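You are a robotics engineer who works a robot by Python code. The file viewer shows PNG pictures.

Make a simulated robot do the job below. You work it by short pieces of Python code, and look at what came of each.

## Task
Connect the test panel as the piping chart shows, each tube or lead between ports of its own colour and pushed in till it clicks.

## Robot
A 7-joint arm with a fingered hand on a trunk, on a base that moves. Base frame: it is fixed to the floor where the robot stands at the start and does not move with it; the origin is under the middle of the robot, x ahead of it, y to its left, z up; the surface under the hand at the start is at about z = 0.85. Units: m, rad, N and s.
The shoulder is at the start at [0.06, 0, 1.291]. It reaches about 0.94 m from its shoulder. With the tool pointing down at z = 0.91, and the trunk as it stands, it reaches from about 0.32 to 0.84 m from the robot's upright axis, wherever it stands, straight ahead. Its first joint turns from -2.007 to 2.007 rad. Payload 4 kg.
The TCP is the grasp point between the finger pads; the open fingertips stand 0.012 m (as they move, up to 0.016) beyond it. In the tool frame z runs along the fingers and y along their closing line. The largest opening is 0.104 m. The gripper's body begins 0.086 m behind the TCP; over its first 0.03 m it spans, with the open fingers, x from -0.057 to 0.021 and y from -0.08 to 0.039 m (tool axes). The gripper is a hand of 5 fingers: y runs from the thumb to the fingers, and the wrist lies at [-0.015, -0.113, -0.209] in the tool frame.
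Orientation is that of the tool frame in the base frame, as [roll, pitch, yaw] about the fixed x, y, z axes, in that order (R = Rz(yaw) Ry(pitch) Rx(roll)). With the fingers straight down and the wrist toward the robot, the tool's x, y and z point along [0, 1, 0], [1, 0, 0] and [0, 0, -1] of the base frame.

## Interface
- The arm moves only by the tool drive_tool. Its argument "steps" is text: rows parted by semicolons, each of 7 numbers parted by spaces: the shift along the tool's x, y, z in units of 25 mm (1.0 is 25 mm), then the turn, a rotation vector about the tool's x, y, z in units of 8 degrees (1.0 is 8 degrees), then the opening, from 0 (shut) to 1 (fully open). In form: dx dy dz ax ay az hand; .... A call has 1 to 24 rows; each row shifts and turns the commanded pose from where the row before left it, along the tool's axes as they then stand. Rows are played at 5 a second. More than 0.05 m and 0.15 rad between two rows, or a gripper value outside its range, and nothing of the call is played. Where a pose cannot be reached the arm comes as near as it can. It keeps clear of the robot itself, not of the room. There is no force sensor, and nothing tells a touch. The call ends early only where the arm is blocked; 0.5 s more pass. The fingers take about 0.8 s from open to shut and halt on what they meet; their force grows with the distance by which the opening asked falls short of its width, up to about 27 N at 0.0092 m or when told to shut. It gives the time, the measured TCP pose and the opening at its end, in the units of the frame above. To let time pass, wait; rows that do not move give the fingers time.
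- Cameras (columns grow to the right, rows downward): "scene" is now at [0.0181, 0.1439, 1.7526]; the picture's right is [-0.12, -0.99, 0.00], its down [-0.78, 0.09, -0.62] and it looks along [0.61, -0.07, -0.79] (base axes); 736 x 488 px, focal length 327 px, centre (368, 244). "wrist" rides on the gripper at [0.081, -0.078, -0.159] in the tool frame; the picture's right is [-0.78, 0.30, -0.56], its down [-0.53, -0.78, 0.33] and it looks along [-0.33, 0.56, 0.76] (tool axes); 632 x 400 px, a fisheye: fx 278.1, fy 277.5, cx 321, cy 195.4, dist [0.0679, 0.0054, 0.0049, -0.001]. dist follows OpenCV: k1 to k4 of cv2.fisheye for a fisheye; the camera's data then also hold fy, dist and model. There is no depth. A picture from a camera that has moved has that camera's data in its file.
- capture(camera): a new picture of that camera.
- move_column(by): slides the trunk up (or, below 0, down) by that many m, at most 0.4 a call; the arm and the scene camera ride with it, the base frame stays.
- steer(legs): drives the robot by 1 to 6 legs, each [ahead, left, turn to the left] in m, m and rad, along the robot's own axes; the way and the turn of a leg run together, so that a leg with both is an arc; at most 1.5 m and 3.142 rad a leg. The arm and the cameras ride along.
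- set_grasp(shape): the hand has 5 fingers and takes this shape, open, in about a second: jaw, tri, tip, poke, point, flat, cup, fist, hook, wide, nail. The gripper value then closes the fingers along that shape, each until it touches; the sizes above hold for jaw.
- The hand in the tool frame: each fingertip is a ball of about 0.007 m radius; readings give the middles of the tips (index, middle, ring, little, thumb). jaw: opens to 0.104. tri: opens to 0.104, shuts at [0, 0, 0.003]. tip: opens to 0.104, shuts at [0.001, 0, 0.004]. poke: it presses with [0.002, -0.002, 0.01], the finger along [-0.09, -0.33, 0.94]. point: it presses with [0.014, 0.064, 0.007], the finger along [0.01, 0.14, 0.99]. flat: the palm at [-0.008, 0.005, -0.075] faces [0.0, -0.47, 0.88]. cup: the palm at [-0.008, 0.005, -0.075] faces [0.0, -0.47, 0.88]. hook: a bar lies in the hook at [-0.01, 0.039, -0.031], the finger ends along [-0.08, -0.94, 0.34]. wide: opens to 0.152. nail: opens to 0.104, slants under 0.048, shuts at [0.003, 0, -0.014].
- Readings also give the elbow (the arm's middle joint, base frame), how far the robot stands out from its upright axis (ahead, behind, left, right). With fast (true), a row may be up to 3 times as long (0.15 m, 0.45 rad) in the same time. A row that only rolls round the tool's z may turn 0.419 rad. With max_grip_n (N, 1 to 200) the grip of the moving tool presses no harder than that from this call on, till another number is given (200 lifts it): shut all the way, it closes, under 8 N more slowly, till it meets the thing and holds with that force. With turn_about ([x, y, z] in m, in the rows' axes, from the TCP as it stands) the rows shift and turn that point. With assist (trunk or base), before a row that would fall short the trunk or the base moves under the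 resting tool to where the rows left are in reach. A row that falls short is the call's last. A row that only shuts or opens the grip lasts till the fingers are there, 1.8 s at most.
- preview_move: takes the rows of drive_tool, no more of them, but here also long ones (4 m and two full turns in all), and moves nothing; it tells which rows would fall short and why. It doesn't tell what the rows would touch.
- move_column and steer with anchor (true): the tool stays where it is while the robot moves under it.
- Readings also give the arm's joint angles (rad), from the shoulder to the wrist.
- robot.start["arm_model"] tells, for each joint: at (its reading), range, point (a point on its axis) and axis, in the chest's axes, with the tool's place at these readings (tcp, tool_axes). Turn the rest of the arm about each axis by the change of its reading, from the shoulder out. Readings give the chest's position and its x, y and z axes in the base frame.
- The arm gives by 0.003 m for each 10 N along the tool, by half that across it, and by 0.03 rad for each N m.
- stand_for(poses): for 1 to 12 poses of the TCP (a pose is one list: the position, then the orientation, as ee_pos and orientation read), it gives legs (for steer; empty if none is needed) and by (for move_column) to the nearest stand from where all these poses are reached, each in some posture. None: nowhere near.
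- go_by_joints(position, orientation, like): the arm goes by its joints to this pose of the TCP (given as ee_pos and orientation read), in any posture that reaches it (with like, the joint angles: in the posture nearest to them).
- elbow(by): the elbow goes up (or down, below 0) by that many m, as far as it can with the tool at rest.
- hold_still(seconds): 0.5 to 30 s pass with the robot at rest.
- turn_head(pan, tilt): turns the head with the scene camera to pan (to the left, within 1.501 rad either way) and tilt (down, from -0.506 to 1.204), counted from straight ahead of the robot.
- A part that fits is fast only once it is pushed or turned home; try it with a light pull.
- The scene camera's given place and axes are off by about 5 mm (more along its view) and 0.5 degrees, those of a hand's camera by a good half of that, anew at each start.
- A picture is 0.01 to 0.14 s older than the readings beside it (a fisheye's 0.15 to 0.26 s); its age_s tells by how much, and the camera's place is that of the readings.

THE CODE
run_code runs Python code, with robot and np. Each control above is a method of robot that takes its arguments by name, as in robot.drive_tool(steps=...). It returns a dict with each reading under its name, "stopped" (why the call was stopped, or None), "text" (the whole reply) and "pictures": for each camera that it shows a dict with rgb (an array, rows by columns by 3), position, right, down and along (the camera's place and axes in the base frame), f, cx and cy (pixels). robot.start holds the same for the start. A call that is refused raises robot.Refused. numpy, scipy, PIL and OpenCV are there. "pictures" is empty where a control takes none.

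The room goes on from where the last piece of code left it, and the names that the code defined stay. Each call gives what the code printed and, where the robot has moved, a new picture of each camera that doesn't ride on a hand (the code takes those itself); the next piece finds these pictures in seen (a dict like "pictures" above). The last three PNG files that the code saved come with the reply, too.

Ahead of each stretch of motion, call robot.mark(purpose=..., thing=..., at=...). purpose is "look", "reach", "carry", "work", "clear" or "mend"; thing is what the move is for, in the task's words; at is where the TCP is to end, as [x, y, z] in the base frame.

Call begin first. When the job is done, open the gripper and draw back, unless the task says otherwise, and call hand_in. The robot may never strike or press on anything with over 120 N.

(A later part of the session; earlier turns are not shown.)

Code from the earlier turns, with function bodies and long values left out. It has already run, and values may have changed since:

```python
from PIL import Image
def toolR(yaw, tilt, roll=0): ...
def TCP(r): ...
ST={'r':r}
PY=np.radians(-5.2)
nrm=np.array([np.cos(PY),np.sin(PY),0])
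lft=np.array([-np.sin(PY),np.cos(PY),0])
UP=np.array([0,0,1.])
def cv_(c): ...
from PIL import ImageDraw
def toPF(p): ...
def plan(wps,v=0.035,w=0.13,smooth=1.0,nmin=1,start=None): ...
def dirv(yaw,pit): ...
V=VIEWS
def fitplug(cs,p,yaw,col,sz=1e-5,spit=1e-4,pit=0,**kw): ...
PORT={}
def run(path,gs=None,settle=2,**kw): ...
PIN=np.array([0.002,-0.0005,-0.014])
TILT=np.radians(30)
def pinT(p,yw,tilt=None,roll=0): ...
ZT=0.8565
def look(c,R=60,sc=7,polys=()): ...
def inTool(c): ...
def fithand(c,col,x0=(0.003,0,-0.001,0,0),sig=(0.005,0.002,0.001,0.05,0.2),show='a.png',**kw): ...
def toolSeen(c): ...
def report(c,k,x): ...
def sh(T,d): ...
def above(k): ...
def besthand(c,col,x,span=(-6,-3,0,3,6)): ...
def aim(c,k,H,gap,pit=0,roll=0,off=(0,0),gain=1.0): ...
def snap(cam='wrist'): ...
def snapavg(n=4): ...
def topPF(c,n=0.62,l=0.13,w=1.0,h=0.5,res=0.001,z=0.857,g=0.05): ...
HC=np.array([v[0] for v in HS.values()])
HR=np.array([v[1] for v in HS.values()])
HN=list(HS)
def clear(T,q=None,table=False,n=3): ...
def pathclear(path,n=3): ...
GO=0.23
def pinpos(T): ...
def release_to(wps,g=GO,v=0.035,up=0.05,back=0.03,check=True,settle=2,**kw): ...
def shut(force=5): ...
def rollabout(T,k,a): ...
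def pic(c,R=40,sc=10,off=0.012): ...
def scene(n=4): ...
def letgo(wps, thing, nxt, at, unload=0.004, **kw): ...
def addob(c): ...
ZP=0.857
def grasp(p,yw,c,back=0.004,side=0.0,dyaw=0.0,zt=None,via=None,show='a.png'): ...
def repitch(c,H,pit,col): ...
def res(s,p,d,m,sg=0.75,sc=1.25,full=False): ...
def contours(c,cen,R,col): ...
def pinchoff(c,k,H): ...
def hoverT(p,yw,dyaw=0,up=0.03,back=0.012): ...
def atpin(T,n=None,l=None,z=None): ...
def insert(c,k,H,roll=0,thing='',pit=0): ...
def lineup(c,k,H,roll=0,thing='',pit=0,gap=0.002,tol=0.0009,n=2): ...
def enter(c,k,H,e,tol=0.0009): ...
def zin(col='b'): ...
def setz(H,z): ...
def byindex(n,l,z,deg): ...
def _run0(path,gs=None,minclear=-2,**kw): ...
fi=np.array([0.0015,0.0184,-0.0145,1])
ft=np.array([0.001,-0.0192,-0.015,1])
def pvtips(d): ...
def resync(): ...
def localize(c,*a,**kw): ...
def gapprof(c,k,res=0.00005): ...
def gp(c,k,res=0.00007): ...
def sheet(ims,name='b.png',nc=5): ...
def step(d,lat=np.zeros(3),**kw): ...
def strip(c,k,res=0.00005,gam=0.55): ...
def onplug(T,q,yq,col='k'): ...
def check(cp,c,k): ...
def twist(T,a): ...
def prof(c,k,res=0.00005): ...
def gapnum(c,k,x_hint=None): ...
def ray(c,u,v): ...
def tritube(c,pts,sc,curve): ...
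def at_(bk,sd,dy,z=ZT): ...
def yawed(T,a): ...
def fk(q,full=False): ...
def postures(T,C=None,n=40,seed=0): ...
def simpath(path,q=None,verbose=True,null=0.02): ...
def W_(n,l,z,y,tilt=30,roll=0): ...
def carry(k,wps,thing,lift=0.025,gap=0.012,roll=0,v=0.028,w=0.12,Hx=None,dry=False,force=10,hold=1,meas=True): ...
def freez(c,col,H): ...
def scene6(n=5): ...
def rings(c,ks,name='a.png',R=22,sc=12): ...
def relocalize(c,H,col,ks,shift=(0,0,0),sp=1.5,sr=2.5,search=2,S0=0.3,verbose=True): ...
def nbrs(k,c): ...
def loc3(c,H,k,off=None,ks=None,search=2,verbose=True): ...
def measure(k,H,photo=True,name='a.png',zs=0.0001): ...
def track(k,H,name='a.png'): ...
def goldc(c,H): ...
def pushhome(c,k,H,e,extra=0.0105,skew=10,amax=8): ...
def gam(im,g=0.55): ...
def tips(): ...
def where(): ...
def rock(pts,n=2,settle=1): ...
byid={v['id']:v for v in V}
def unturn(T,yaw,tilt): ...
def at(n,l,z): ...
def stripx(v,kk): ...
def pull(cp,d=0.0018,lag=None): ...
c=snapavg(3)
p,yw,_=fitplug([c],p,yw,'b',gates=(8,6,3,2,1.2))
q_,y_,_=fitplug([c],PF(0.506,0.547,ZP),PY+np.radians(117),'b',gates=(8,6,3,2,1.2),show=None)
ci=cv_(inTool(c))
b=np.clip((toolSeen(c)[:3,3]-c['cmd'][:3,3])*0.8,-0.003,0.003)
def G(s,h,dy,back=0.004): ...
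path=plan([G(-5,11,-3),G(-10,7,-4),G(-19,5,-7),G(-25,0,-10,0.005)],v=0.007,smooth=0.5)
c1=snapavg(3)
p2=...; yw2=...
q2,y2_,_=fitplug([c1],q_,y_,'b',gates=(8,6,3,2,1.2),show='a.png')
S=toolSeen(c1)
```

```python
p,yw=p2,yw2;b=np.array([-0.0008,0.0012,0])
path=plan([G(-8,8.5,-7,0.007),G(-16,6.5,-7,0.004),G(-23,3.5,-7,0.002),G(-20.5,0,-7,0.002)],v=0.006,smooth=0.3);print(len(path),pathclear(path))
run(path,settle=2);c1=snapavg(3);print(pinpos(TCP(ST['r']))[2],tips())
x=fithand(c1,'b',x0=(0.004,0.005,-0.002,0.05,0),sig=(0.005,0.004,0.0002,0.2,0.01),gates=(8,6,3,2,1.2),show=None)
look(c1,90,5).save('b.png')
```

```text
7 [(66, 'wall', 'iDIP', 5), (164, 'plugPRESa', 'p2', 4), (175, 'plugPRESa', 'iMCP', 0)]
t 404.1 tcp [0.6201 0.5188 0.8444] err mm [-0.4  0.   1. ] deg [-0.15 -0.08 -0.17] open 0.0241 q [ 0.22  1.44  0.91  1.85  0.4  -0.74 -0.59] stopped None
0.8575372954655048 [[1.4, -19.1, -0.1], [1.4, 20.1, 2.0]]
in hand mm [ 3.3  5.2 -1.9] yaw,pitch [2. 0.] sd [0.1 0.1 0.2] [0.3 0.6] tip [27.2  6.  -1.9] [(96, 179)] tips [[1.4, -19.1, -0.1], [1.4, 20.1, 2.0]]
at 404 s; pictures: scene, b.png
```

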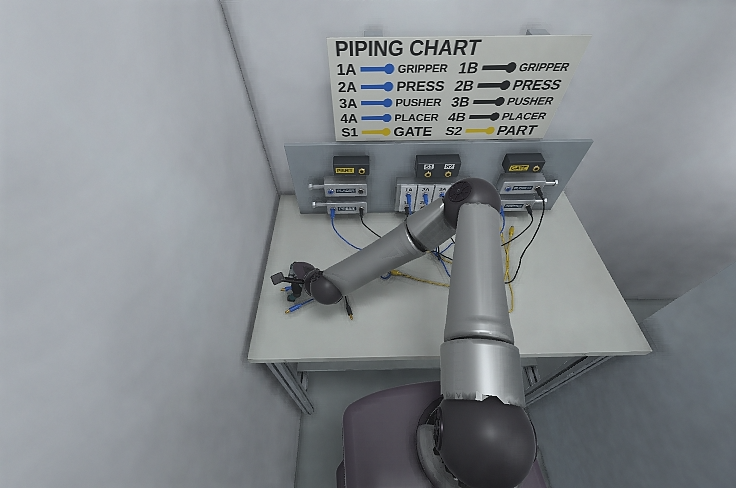

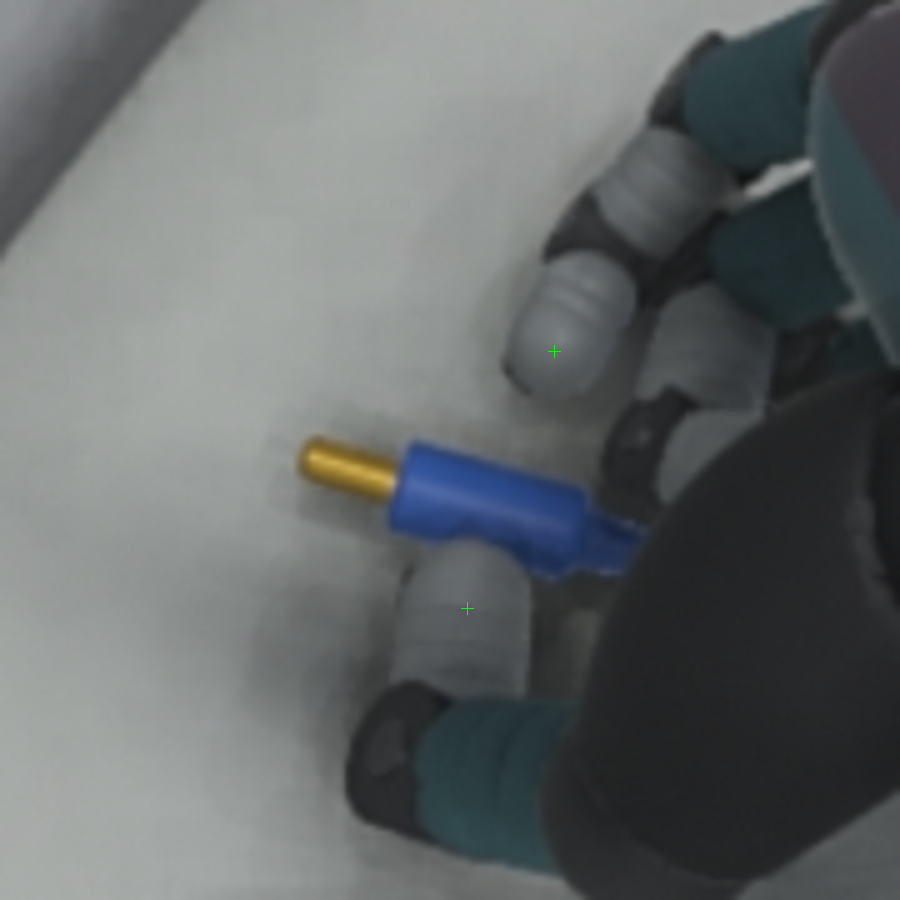

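```python
T1=yawed(sh(ST['cmd'],-0.0008*UP+0.0015*dirv(yw+np.pi/2,0)),np.radians(-2.5));run([T1,T1],[GO,0.0],settle=0,max_grip_n=5);print(tips(),pinpos(TCP(ST['r']))[2])
k='4A';ROLL=np.radians(25);H=np.array([0.0035,0.0015,-0.0013,np.radians(4),np.radians(7)]);ST.pop('seenoff',None)
wps=[(W_(0,0,0,85),0.565,0.52,0.93),(W_(0,0,0,45,roll=5),0.585,0.34,1.01),(W_(0,0,0,8,roll=18),0.65,0.12,1.02),(W_(0,0,0,0,roll=25),0.715,0.072,0.995)]
c,H,e=carry(k,wps,'blue plug to 4A',lift=0.025,Hx=H,roll=ROLL,w=0.12,v=0.03,force=13,hold=2)
Image.fromarray(c['rgb']).resize((1264,800),Image.LANCZOS).save('b.png')
```

```text
t 405.1 tcp [0.6182 0.5199 0.844 ] err mm [-1.1  1.4  1.4] deg [-0.09 -0.08 -0.02] open 0.0121 q [ 0.22  1.45  0.92  1.86  0.41 -0.79 -0.56] stopped None
[[1.4, -11.4, -0.2], [1.3, 14.0, 1.8]] 0.8571320554787507
end clear [(8, 'valve', 'tIP'), (16, 'S', 'tMCP'), (16, 'chart', 'cam')]
[(17, 'plug3A', 'tIP', 25), (36, 'valve', 'tIP', 25), (41, 'plug4B', 'iDIP', 25)] 26
every row is in reach

t 412.4 tcp [0.773  0.0116 0.9576] err mm [-3.9  1.4 -0.9] deg [0.14 0.08 0.02] open 0.0056 q [ 0.92  1.25  1.14  1.42  1.57 -1.11 -0.7 ] stopped None
in hand mm [ 4.   1.5 -1.3] yaw,pitch [-3.9  8.5] sd [0.2 0.1 0.1] [1.4 3.1] tip [27.6 -0.1  2.2] [(95, 135)] tips [[2.7, -10.0, 0.7], [0.4, 11.7, 1.9]]
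photo {3: 23.0, 6: 16.0, 9: 9.0, 12: 0.0, 15: 11.0} -> mm [ 3.6  1.5 -1.3] yaw,pitch [-2.5 10.6]
loc [ 1.4  0.8  0.5 -0.2  0.5 -1.4] {'4A': ([-0.1, -0.0], 0.26), 'S2': ([0.4, 0.1], 0.7)}
tip rel. port (n,l,z) mm [-16.9  -1.4  -0.2] dir yaw,pitch [-7.2  0.6] seen-cmd [-4.9  1.6 -0.5] [0.04 0.07 0.1 ]
at 412 s; pictures: scene, a.png, b.png
```

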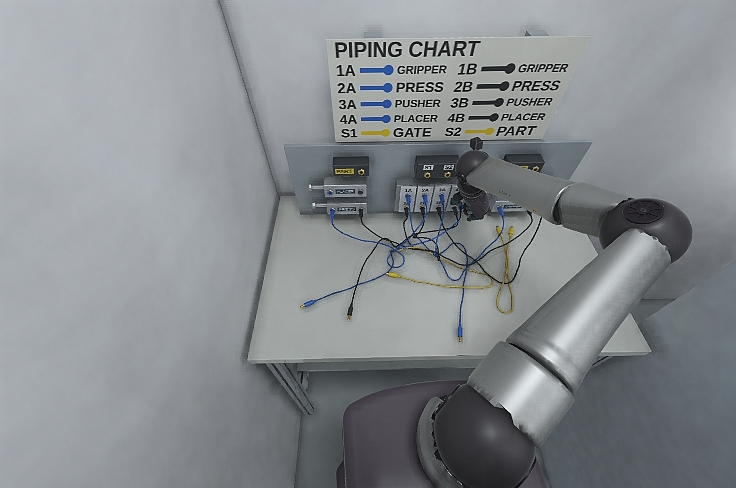

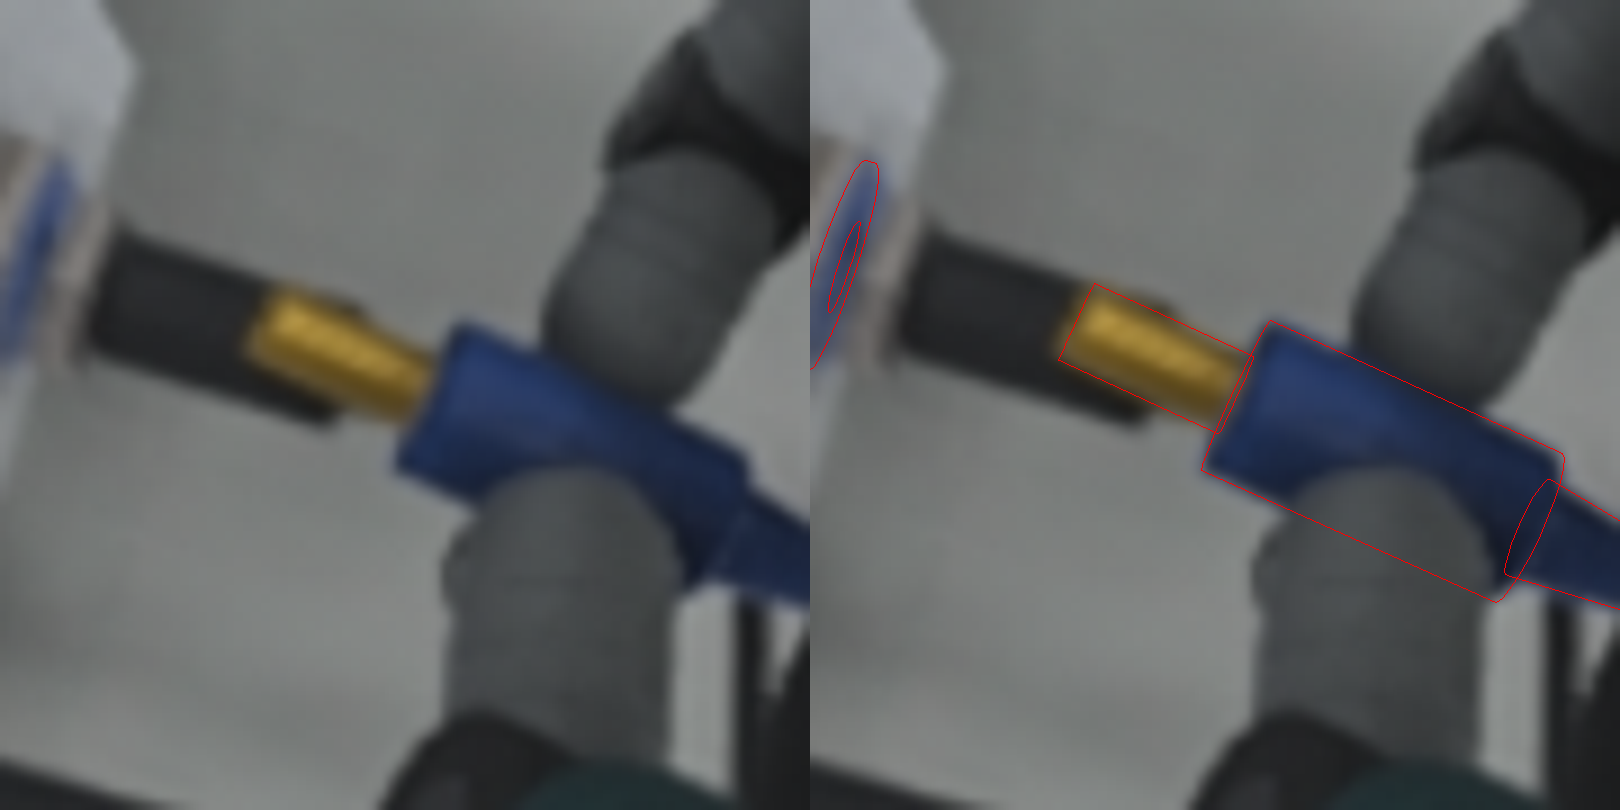

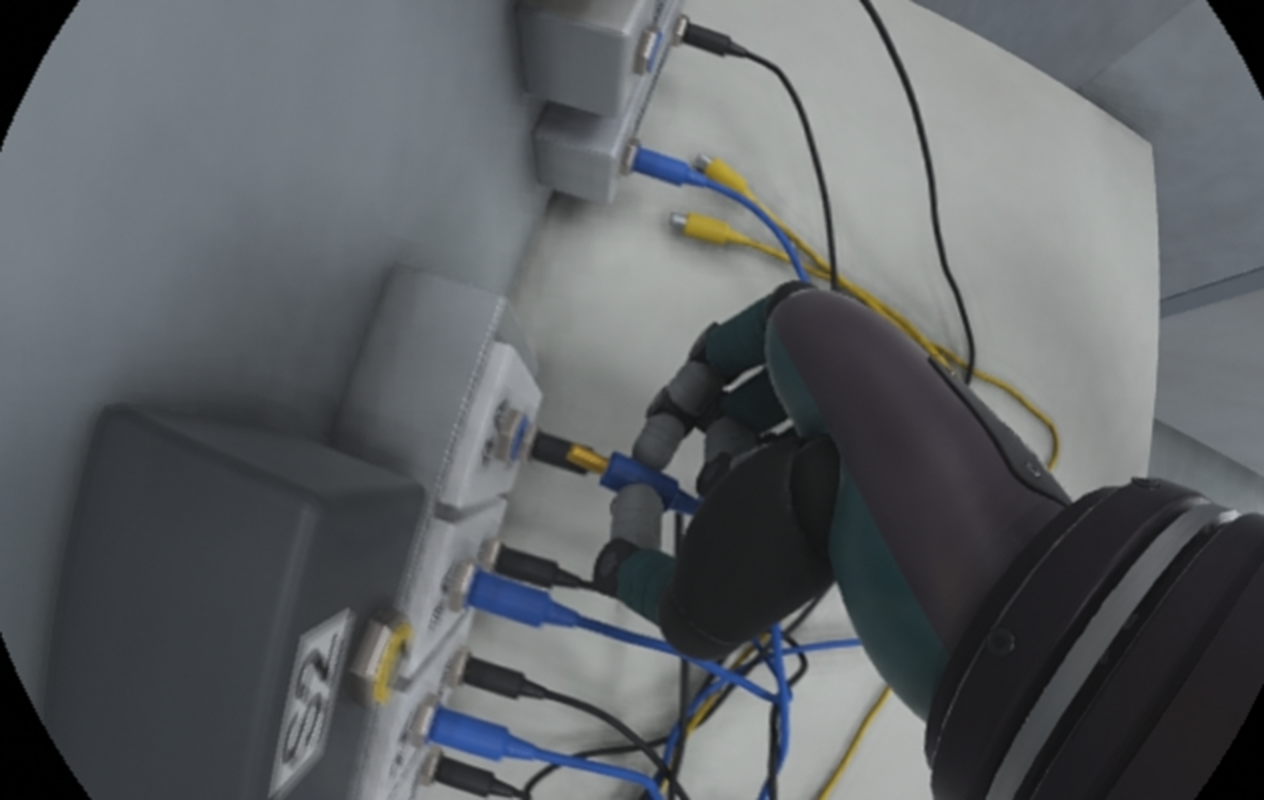

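```python
H=setz(H,-0.0015)
c,H,e=lineup(c,k,H,ROLL,'blue plug into 4A',pit=np.radians(-1),gap=0.0)
```

```text
clear [(10, 'valve', 'iDIP'), (11, 'chart', 'cam'), (17, 'S', 'tMCP')]
t 413.9 tcp [0.7857 0.0081 0.9602] err mm [-2.2  0.3  0.5] deg [ 0.07 -0.19 -0.15] open 0.0055 q [ 0.92  1.29  1.17  1.34  1.61 -1.1  -0.91] stopped None
in hand mm [ 3.6  2.1 -1.5] yaw,pitch [-9.   6.5] sd [0.1 0.1 0.1] [0.9 1.9] tip [27.1 -1.6  1.2] [(91, 120)] tips [[2.7, -10.0, 0.7], [0.4, 11.7, 1.9]]
photo {0: 44.0, 3: 24.0, 6: 9.0, 9: 0.0, 12: 8.0} -> mm [ 3.7  1.6 -1.5] yaw,pitch [-6.4  8.5]
loc [-0.9 -0.7 -0.   1.2 -1.5  0.3] {'4A': ([-0.1, -0.0], 0.41)}
tip rel. port (n,l,z) mm [-1.9 -1.5 -1. ] dir yaw,pitch [-2.8 -4.3] seen-cmd [-1.8  1.1 -0.2] [ 0.01 -0.21 -0.08]
at 414 s; pictures: scene, a.png
```

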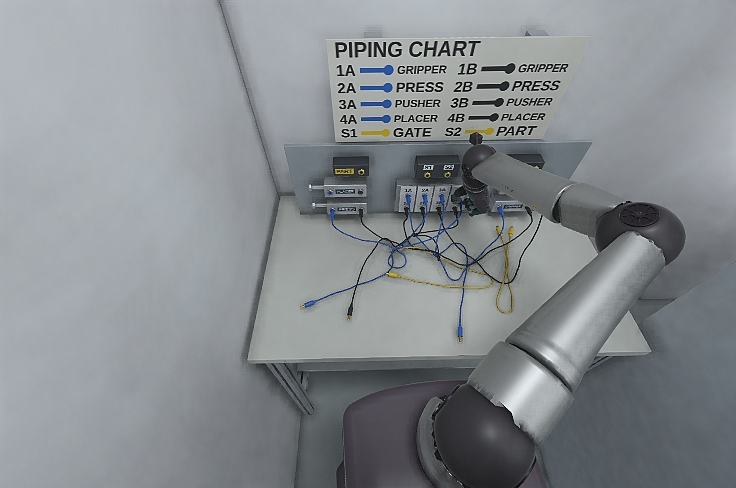

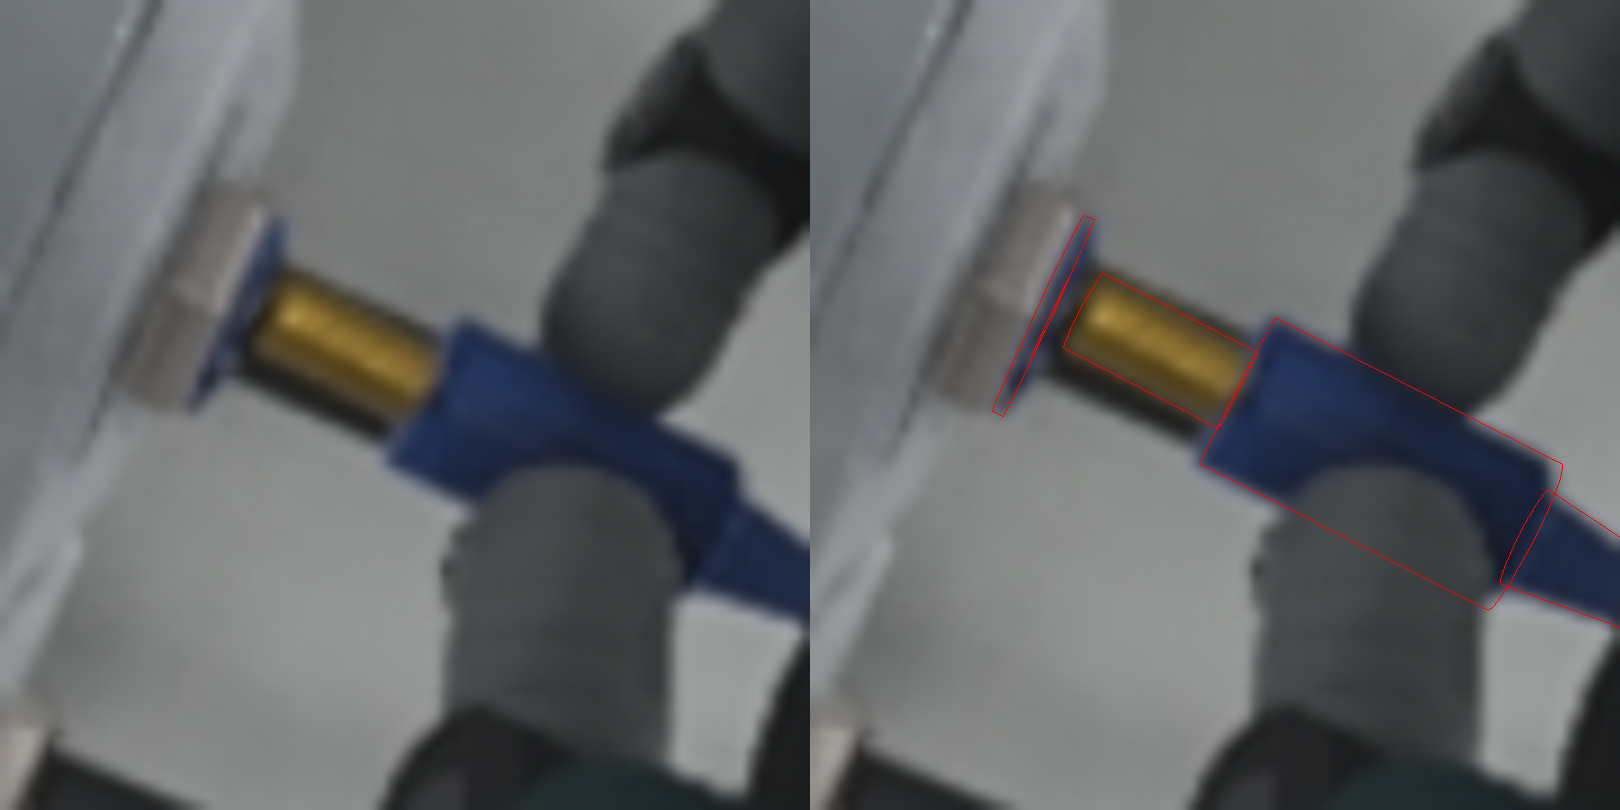

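```python
H[3]+=np.radians(1.4*0.47);H[4]=np.radians(9.9);e=report(c,k,H)
c,H2,e,ok=enter(c,k,H,e,tol=0.0008);print(ok,np.round(pinchoff(c,k,H2)*1e3,1),where())
```

```text
tip rel. port (n,l,z) mm [-1.9 -1.5 -0.4] dir yaw,pitch [-2.7 -2.8] seen-cmd [-1.8  1.1 -0.2] [ 0.01 -0.21 -0.08]
t 414.6 tcp [0.7871 0.0092 0.96  ] err mm [-1.7  0.  -0. ] deg [ 0.07 -0.19 -0.15] open 0.0055 q [ 0.92  1.29  1.17  1.34  1.61 -1.1  -0.9 ] stopped None
in hand mm [ 3.7  2.1 -1.5] yaw,pitch [-7.4  9.9] sd [0.1 0.1 0.1] [0.3 0.2] tip [27.  -0.9  2.6] [(88, 125)] tips [[2.7, -10.0, 0.7], [0.4, 11.7, 1.9]]
loc [ 0.5 -0.   0.1  0.   0.8 -0.1] {'4A': ([0.0, -0.0], 0.37)}
tip rel. port (n,l,z) mm [-1.6 -0.6 -0.2] dir yaw,pitch [-4.2 -3.6] seen-cmd [-2.2  0.7 -0.3] [-0.   -0.07 -0.06]
t 416.4 tcp [0.7916 0.0091 0.9613] err mm [-2.3  0.   1.1] deg [ 0.07 -0.19 -0.15] open 0.0049 q [ 0.9   1.29  1.17  1.32  1.62 -1.1  -0.92] stopped None
in hand mm [ 2.5  3.1 -1.5] yaw,pitch [-8.3  9.8] sd [0.1 0.1 0.1] [0.4 0.2] tip [25.8 -0.3  2.6] [(58, 106)] tips [[2.7, -10.0, 0.7], [0.1, 12.1, 0.8]]
loc [ 0.2 -0.   0.   0.   0.3 -0. ] {'4A': ([0.0, -0.0], 0.37)}
tip rel. port (n,l,z) mm [2.  0.3 1. ] dir yaw,pitch [-4.9 -3.9] seen-cmd [-2.5  0.9  0.3] [ 0.   -0.12 -0.03]
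True [-24.7   2.6   2.8] ('read', [-24.1, -2.3, 3.8], 'cmd', [-21.8, -2.1, 2.7], 'tips', [[2.7, -10.0, 0.7], [0.1, 12.1, 0.8]])
at 416 s; pictures: scene, a.png, b.png
```

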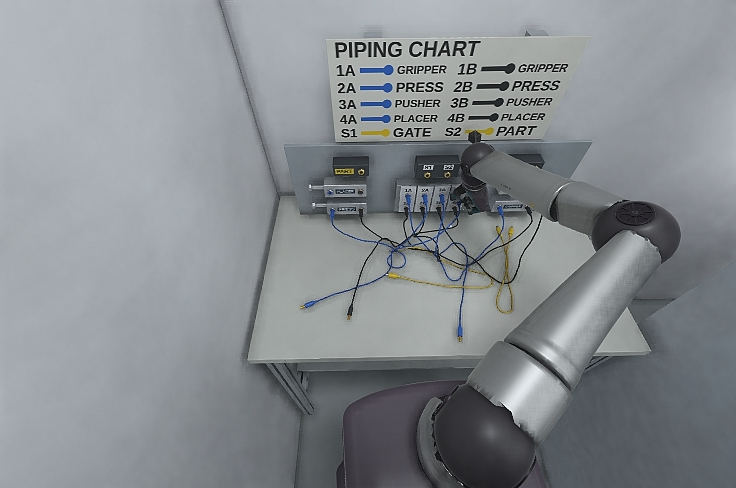

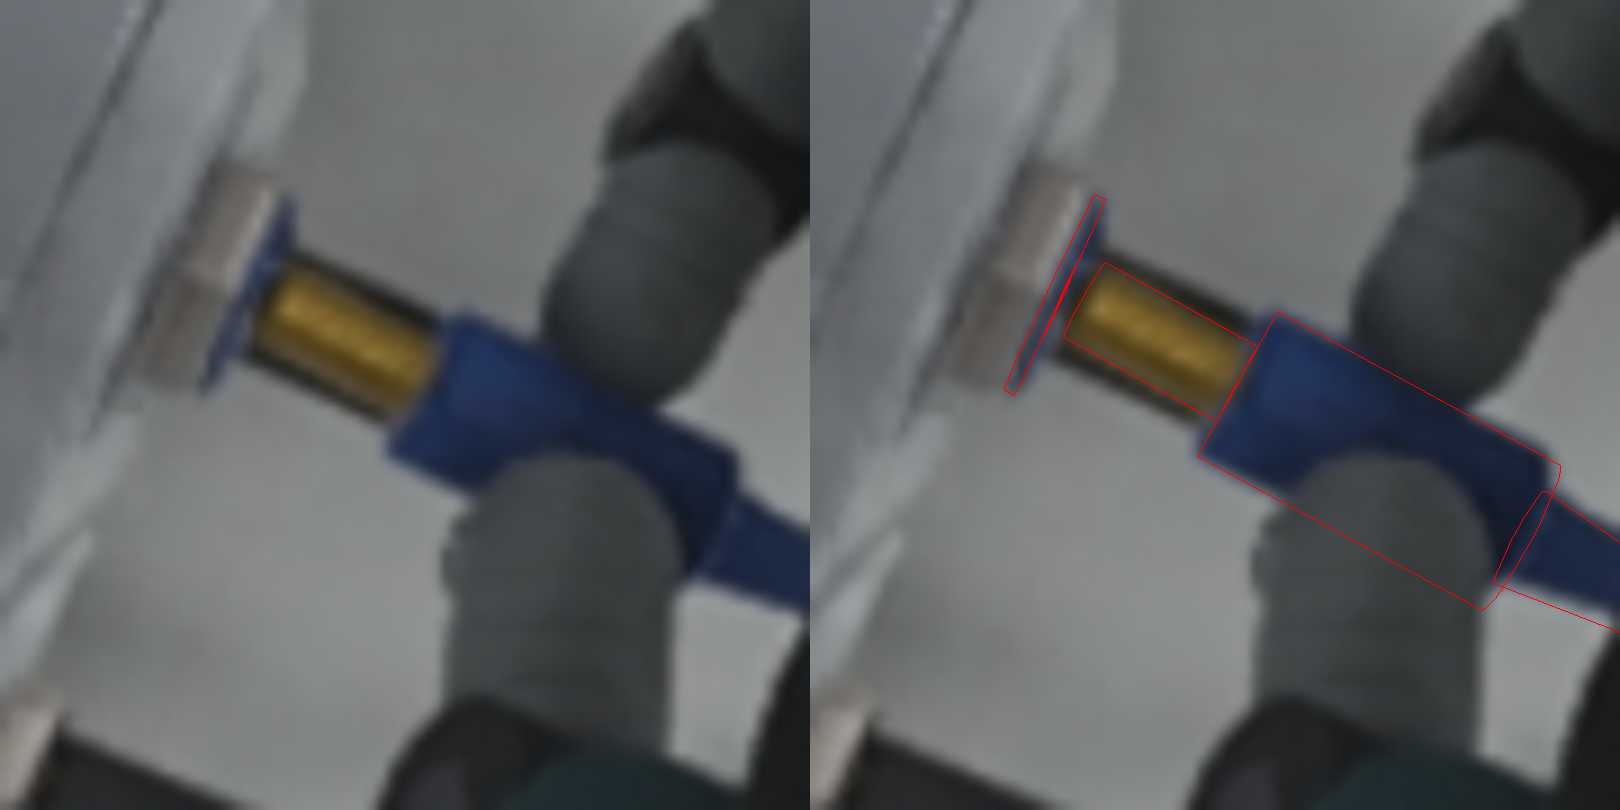

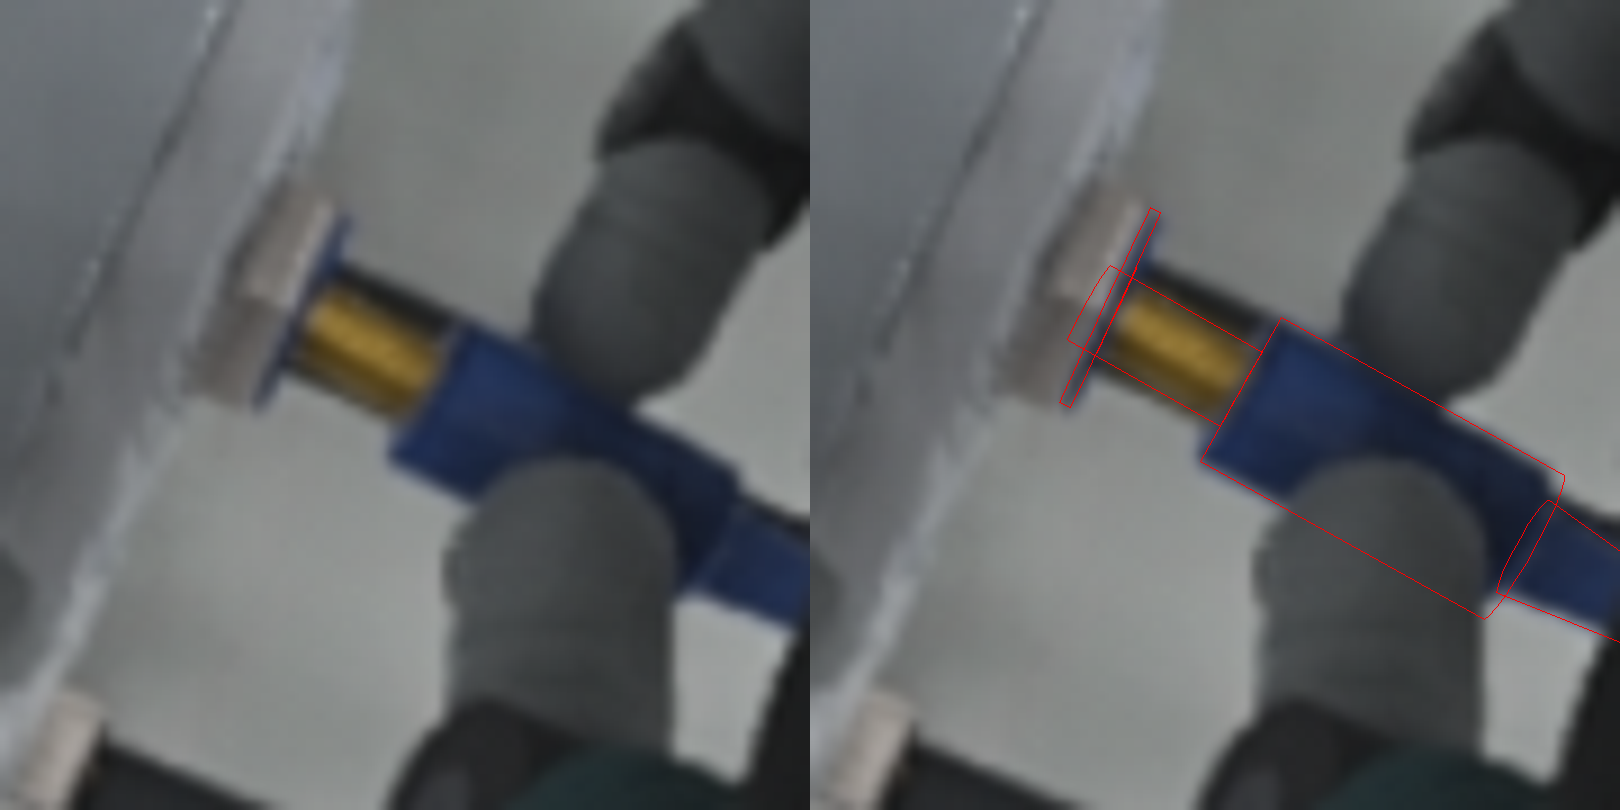

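```python
ws=[v for v in V if v['cam']=='wrist'][-4:];ims=[]
for v in ws+[byid[161],byid[167]]:
    im=gam(Image.fromarray(v['rgb']).crop((275,205,360,270)).resize((680,520),Image.BICUBIC));d=ImageDraw.Draw(im,'RGBA')
    for u in range(0,680,80):d.line([(u,0),(u,520)],fill=(255,0,0,70))
    for u in range(0,520,80):d.line([(0,u),(680,u)],fill=(255,0,0,70))
    d.text((4,4),str(v['id']),fill=(255,0,0));ims.append(im)
sheet(ims,'a.png',2)
```

```text
at 416 s; pictures: a.png
```

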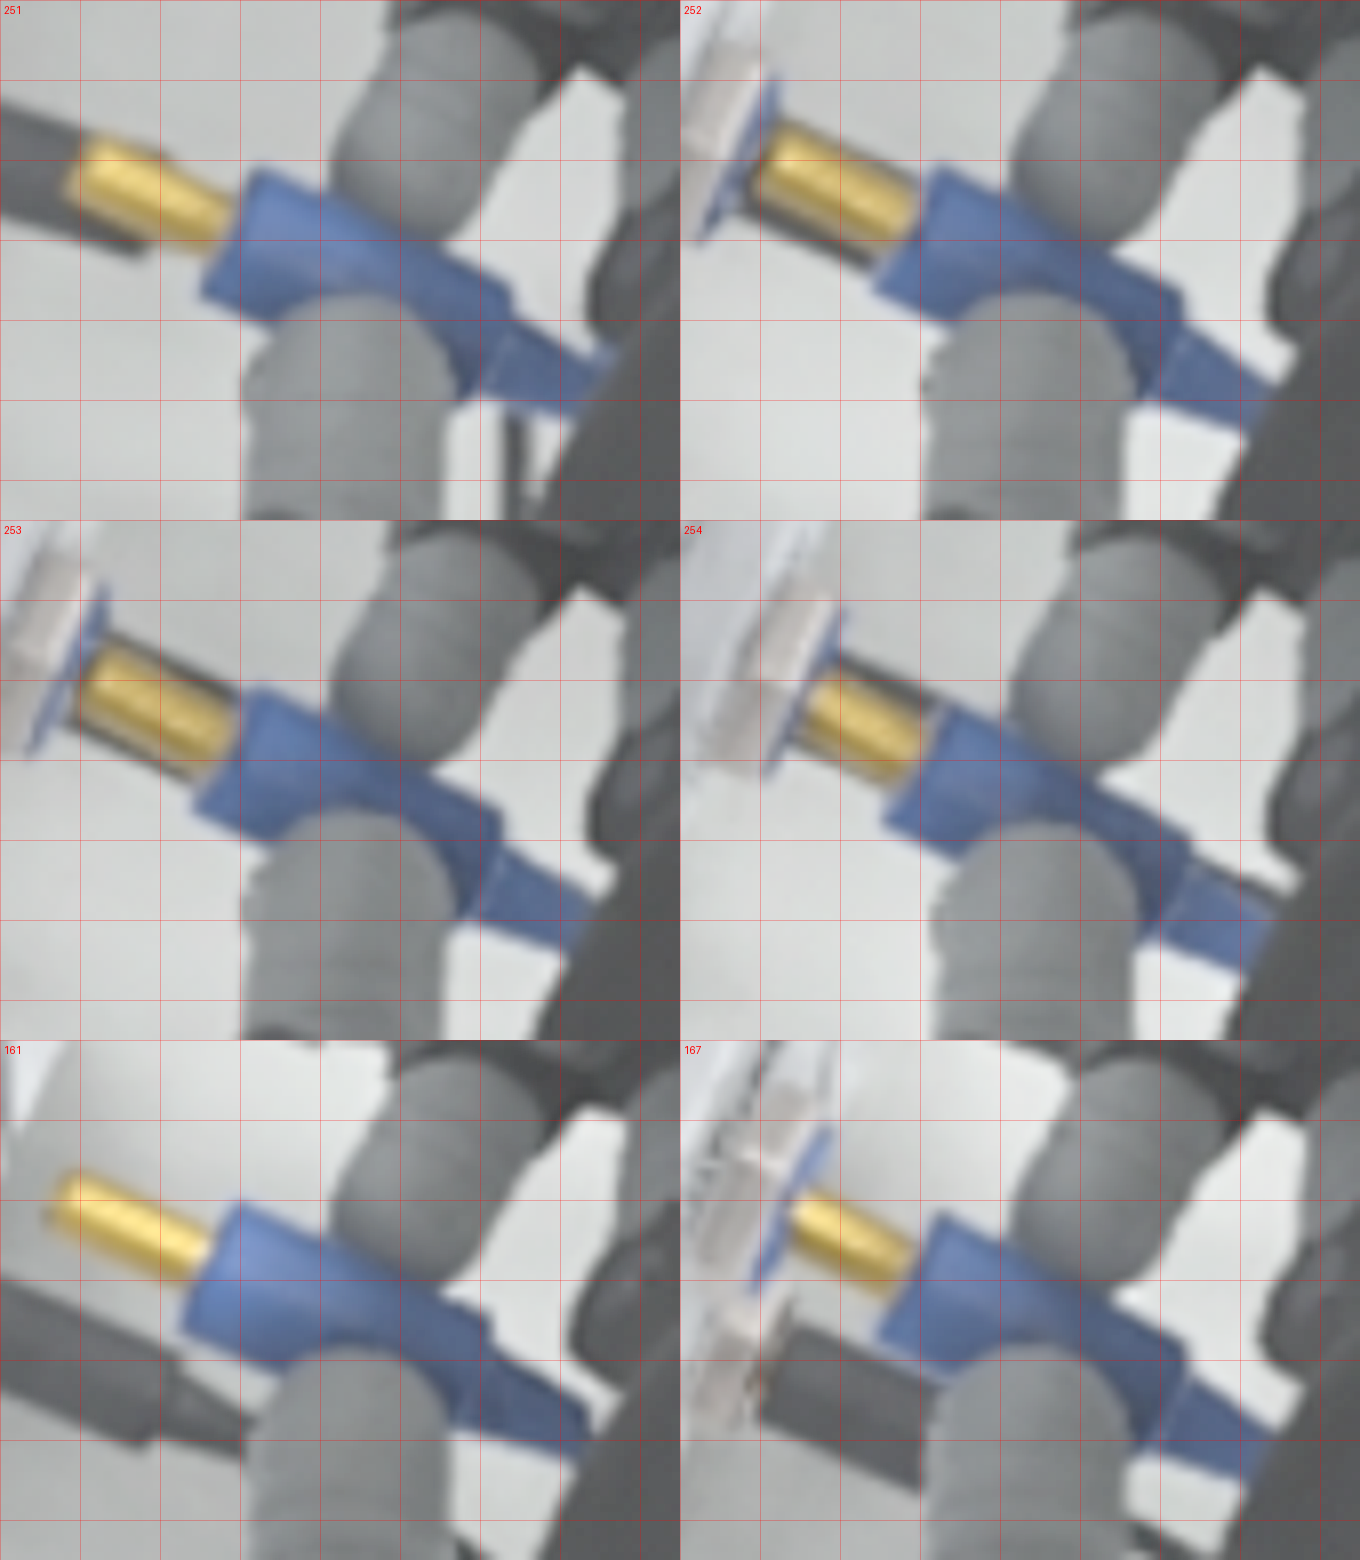

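```python
Tbase=sh(ST['cmd'],-(pinpos(ST['cmd'])-PORT[k]));seq=[strip(c,k)]
T1=yawed(at(-19.8,-4.0,2.0),np.radians(-5))
run(plan([T1],v=0.0015,w=0.03));print(where())
c=snapavg(4);loc3(c,H2,k,verbose=False);seq.append(strip(c,k));print(ST['seenoff']);sheet(seq,'b.png',2)
gam(Image.fromarray(c['rgb']).crop((275,205,360,270)).resize((680,520),Image.BICUBIC)).save('a.png')
```

```text
t 418.0 tcp [0.7936 0.0099 0.959 ] err mm [-2.6  3.1 -0.5] deg [0.17 0.01 0.05] open 0.0052 q [ 0.88  1.29  1.15  1.3   1.62 -1.13 -0.83] stopped None
('read', [-22.6, -1.2, 1.5], 'cmd', [-19.8, -4.0, 2.0], 'tips', [[2.7, -10.0, 0.7], [-0.5, 12.9, 1.5]])
[-0.0034  0.0031  0.0002]
at 418 s; pictures: scene, b.png, a.png
```

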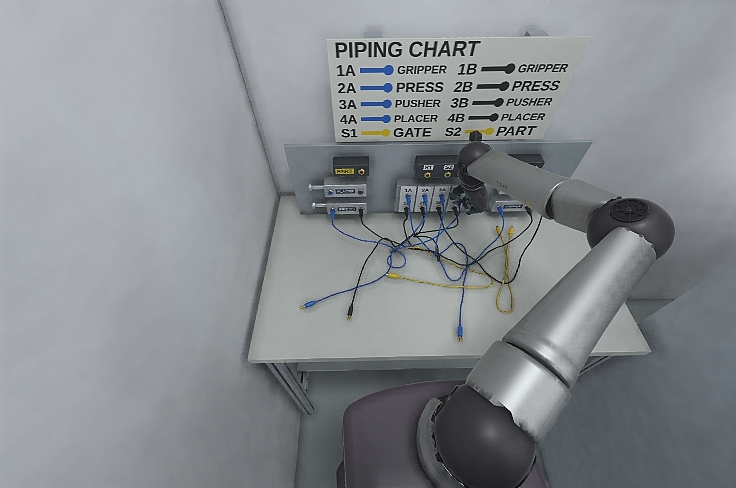

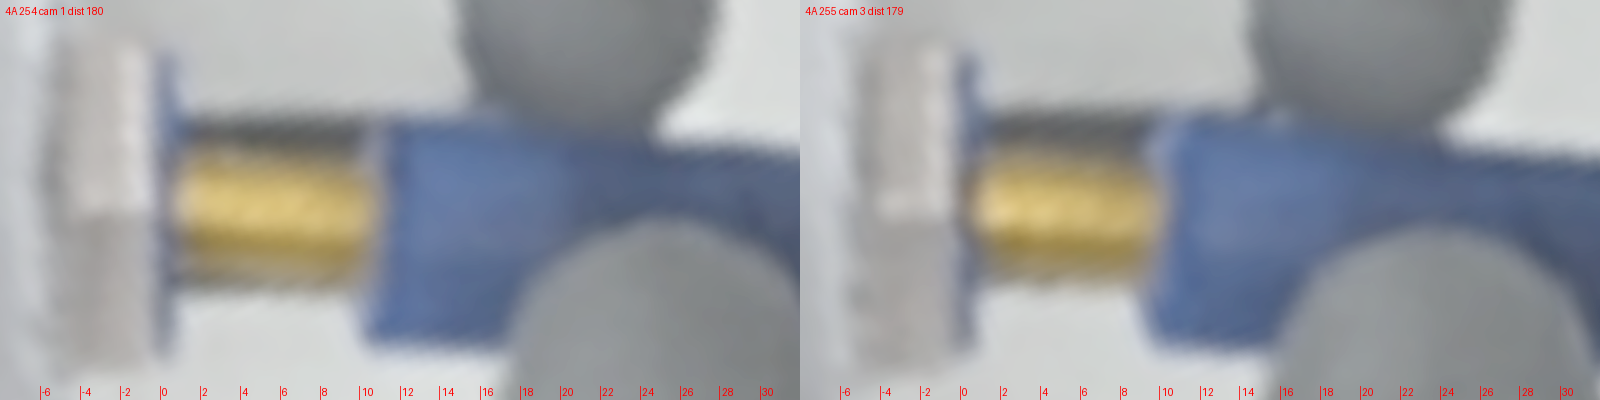

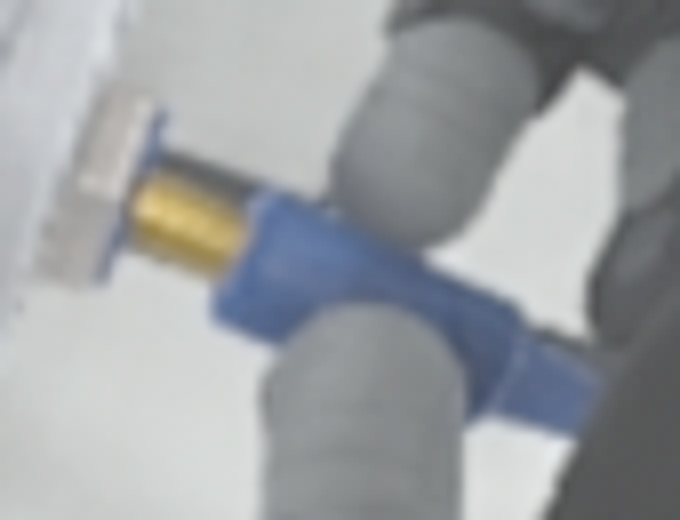

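```python
T1=yawed(at(-20.5,-6.0,3.0),np.radians(-7))
run(plan([T1],v=0.0015,w=0.03));print(where())
c=snapavg(4);loc3(c,H2,k,off=(-0.0028,0.003,0.0),verbose=False);seq.append(strip(c,k));print(ST['seenoff']);sheet(seq[-2:],'b.png',2)
gam(Image.fromarray(c['rgb']).crop((275,205,360,270)).resize((680,520),Image.BICUBIC)).save('a.png')
```

```text
t 419.4 tcp [0.7938 0.0097 0.9611] err mm [-1.7  5.   0.6] deg [-0.22 -0.11  0.23] open 0.0053 q [ 0.87  1.28  1.15  1.31  1.62 -1.14 -0.79] stopped None
('read', [-22.6, -1.2, 3.7], 'cmd', [-20.5, -6.0, 3.0], 'tips', [[2.7, -10.0, 0.7], [-0.5, 12.9, 1.5]])
[-0.0002  0.0058  0.0003]
at 419 s; pictures: scene, b.png, a.png
```

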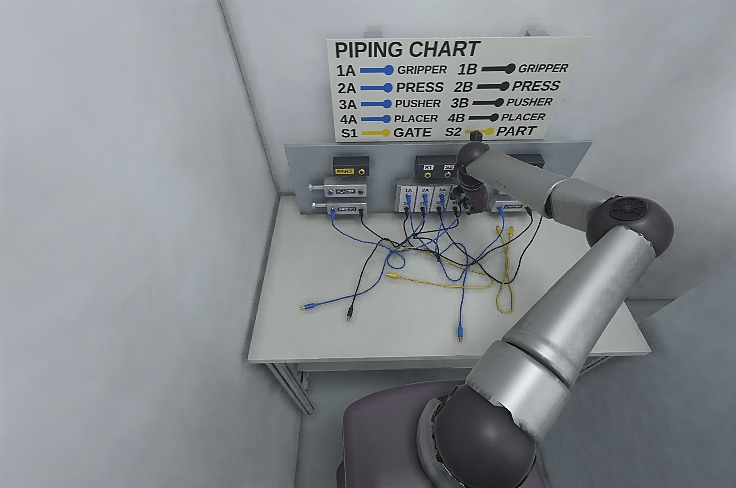

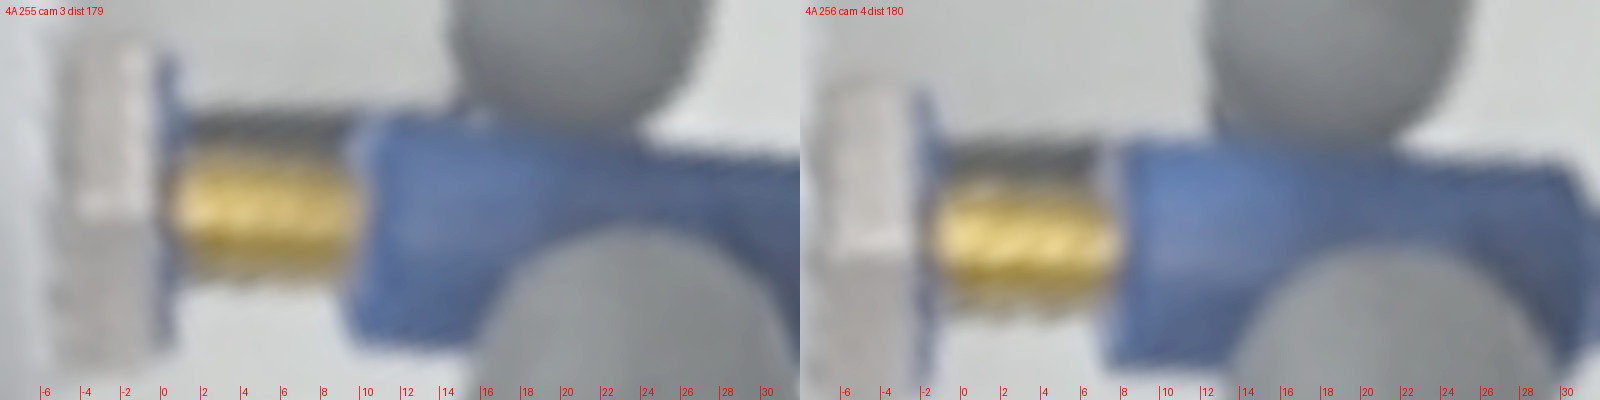

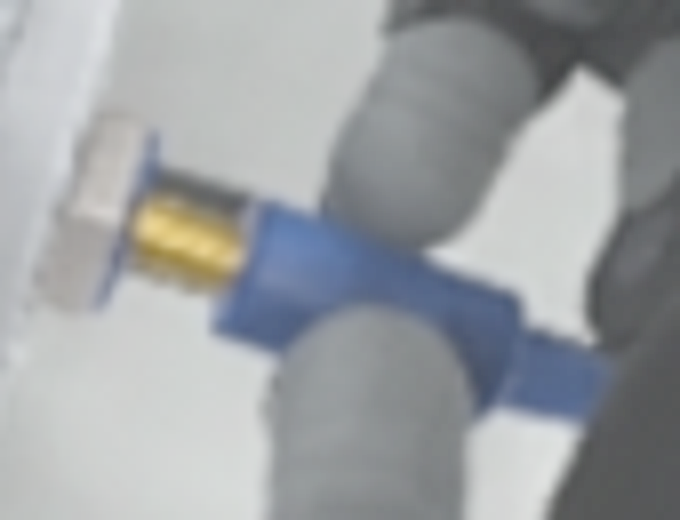

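```python
Te=yawed(at(-2.0,-4.4,2.9),np.radians(-10.5));print(clear(sh(Te,-0.009*nrm)))
path=plan([yawed(at(-16,-4.8,2.9),np.radians(-8.5)),Te],v=0.0035,smooth=0.3)+[sh(Te,0.0016*lft),sh(Te,0.0016*lft),sh(Te,-0.0006*lft),Te]
run(path,max_grip_n=200,minclear=-9);print(where())
cp=snapavg(4);lg=toPF(TCP(ST['r'])[:3,3]-ST['cmd'][:3,3]);loc3(cp,H2,k,off=lg,search=3);seq.append(strip(cp,k));sheet(seq[-2:],'b.png',2)
gam(Image.fromarray(cp['rgb']).crop((230,130,470,370)).resize((960,960),Image.BICUBIC),0.6).save('a.png')
```

```text
[(5, 'valve', 'tIP'), (11, 'chart', 'cam'), (12, 'S', 'tMCP')]
t 422.5 tcp [0.8078 0.0066 0.9621] err mm [-6.5  2.1  1.7] deg [-0.51  0.07  0.3 ] open 0.0046 q [ 0.82  1.3   1.14  1.22  1.63 -1.17 -0.76] stopped None
('read', [-8.6, -2.8, 4.7], 'cmd', [-2.0, -4.4, 2.9], 'tips', [[2.6, -9.2, -1.4], [-3.0, 10.9, 0.6]])
loc [0. 0. 0. 0. 0. 0.] {}
at 423 s; pictures: scene, b.png, a.png
```

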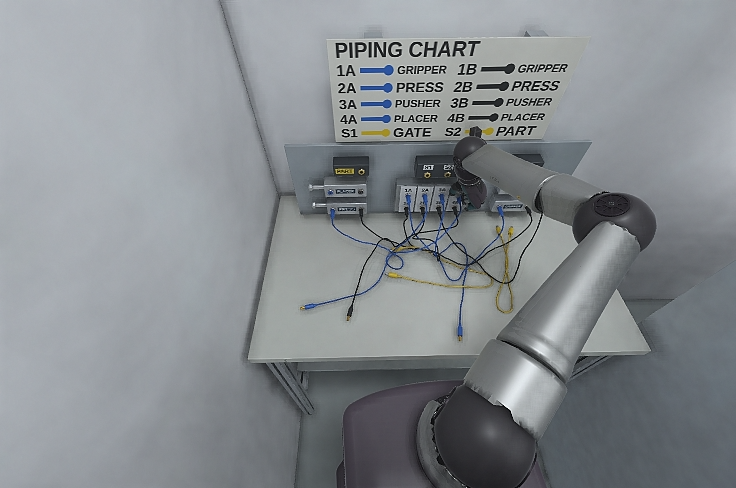

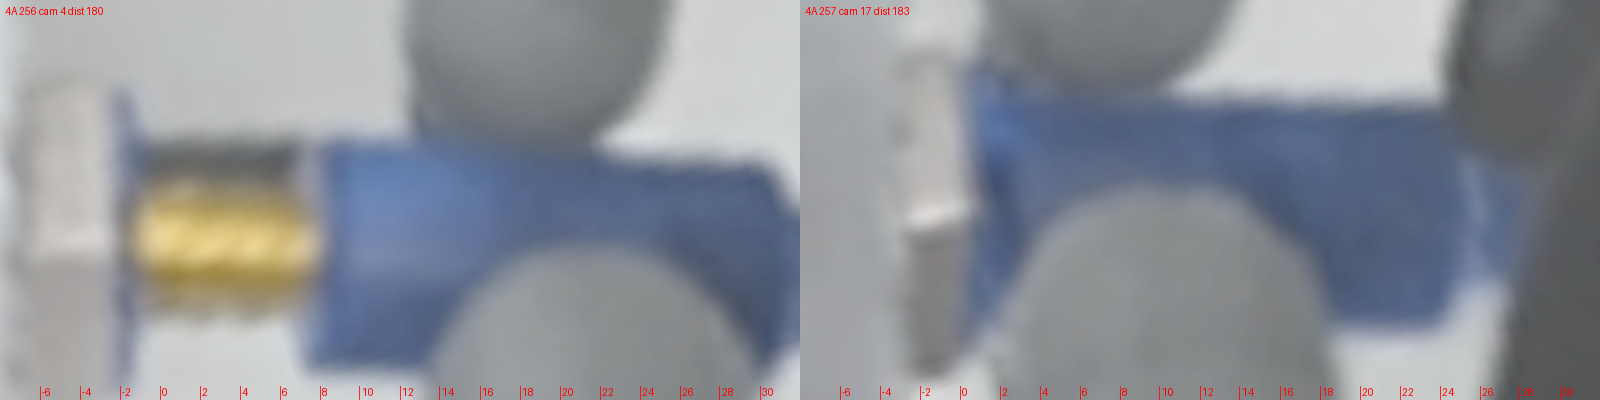

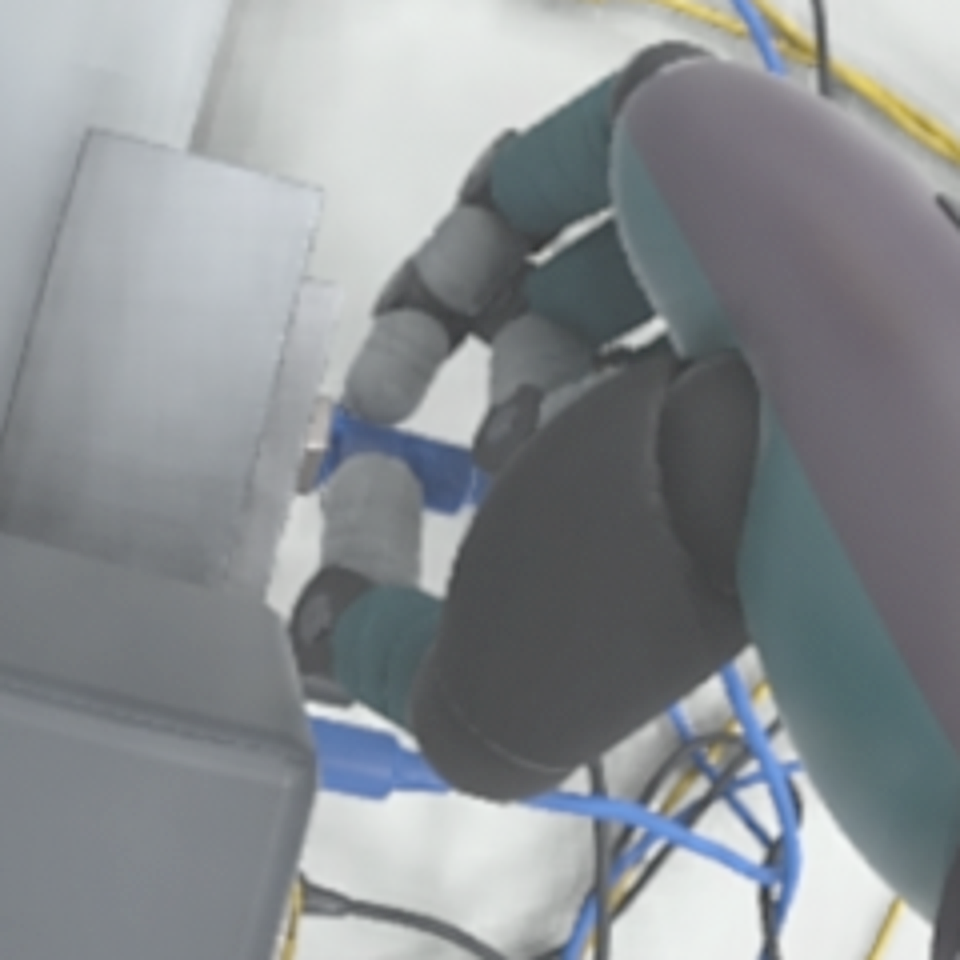

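```python
ST['off']=-0.0023
c=pull(cp,d=0.002,lag=0.0045);print(where())
sc_=scene6();topPF(sc_,n=0.63,l=0.19,w=0.9,h=0.54,res=0.00056).save('a.png')
```

```text
t 423.5 tcp [0.8058 0.0057 0.9625] err mm [-1.1  1.1  2.1] deg [-0.32 -0.06  0.31] open 0.0045 q [ 0.84  1.3   1.16  1.24  1.61 -1.18 -0.75] stopped None
pull lag 1.1
('read', [-10.6, -3.9, 5.1], 'cmd', [-9.4, -4.9, 2.9], 'tips', [[1.8, -9.9, 0.6], [-0.0, 10.9, 2.3]])
at 423 s; pictures: scene, b.png, a.png
```

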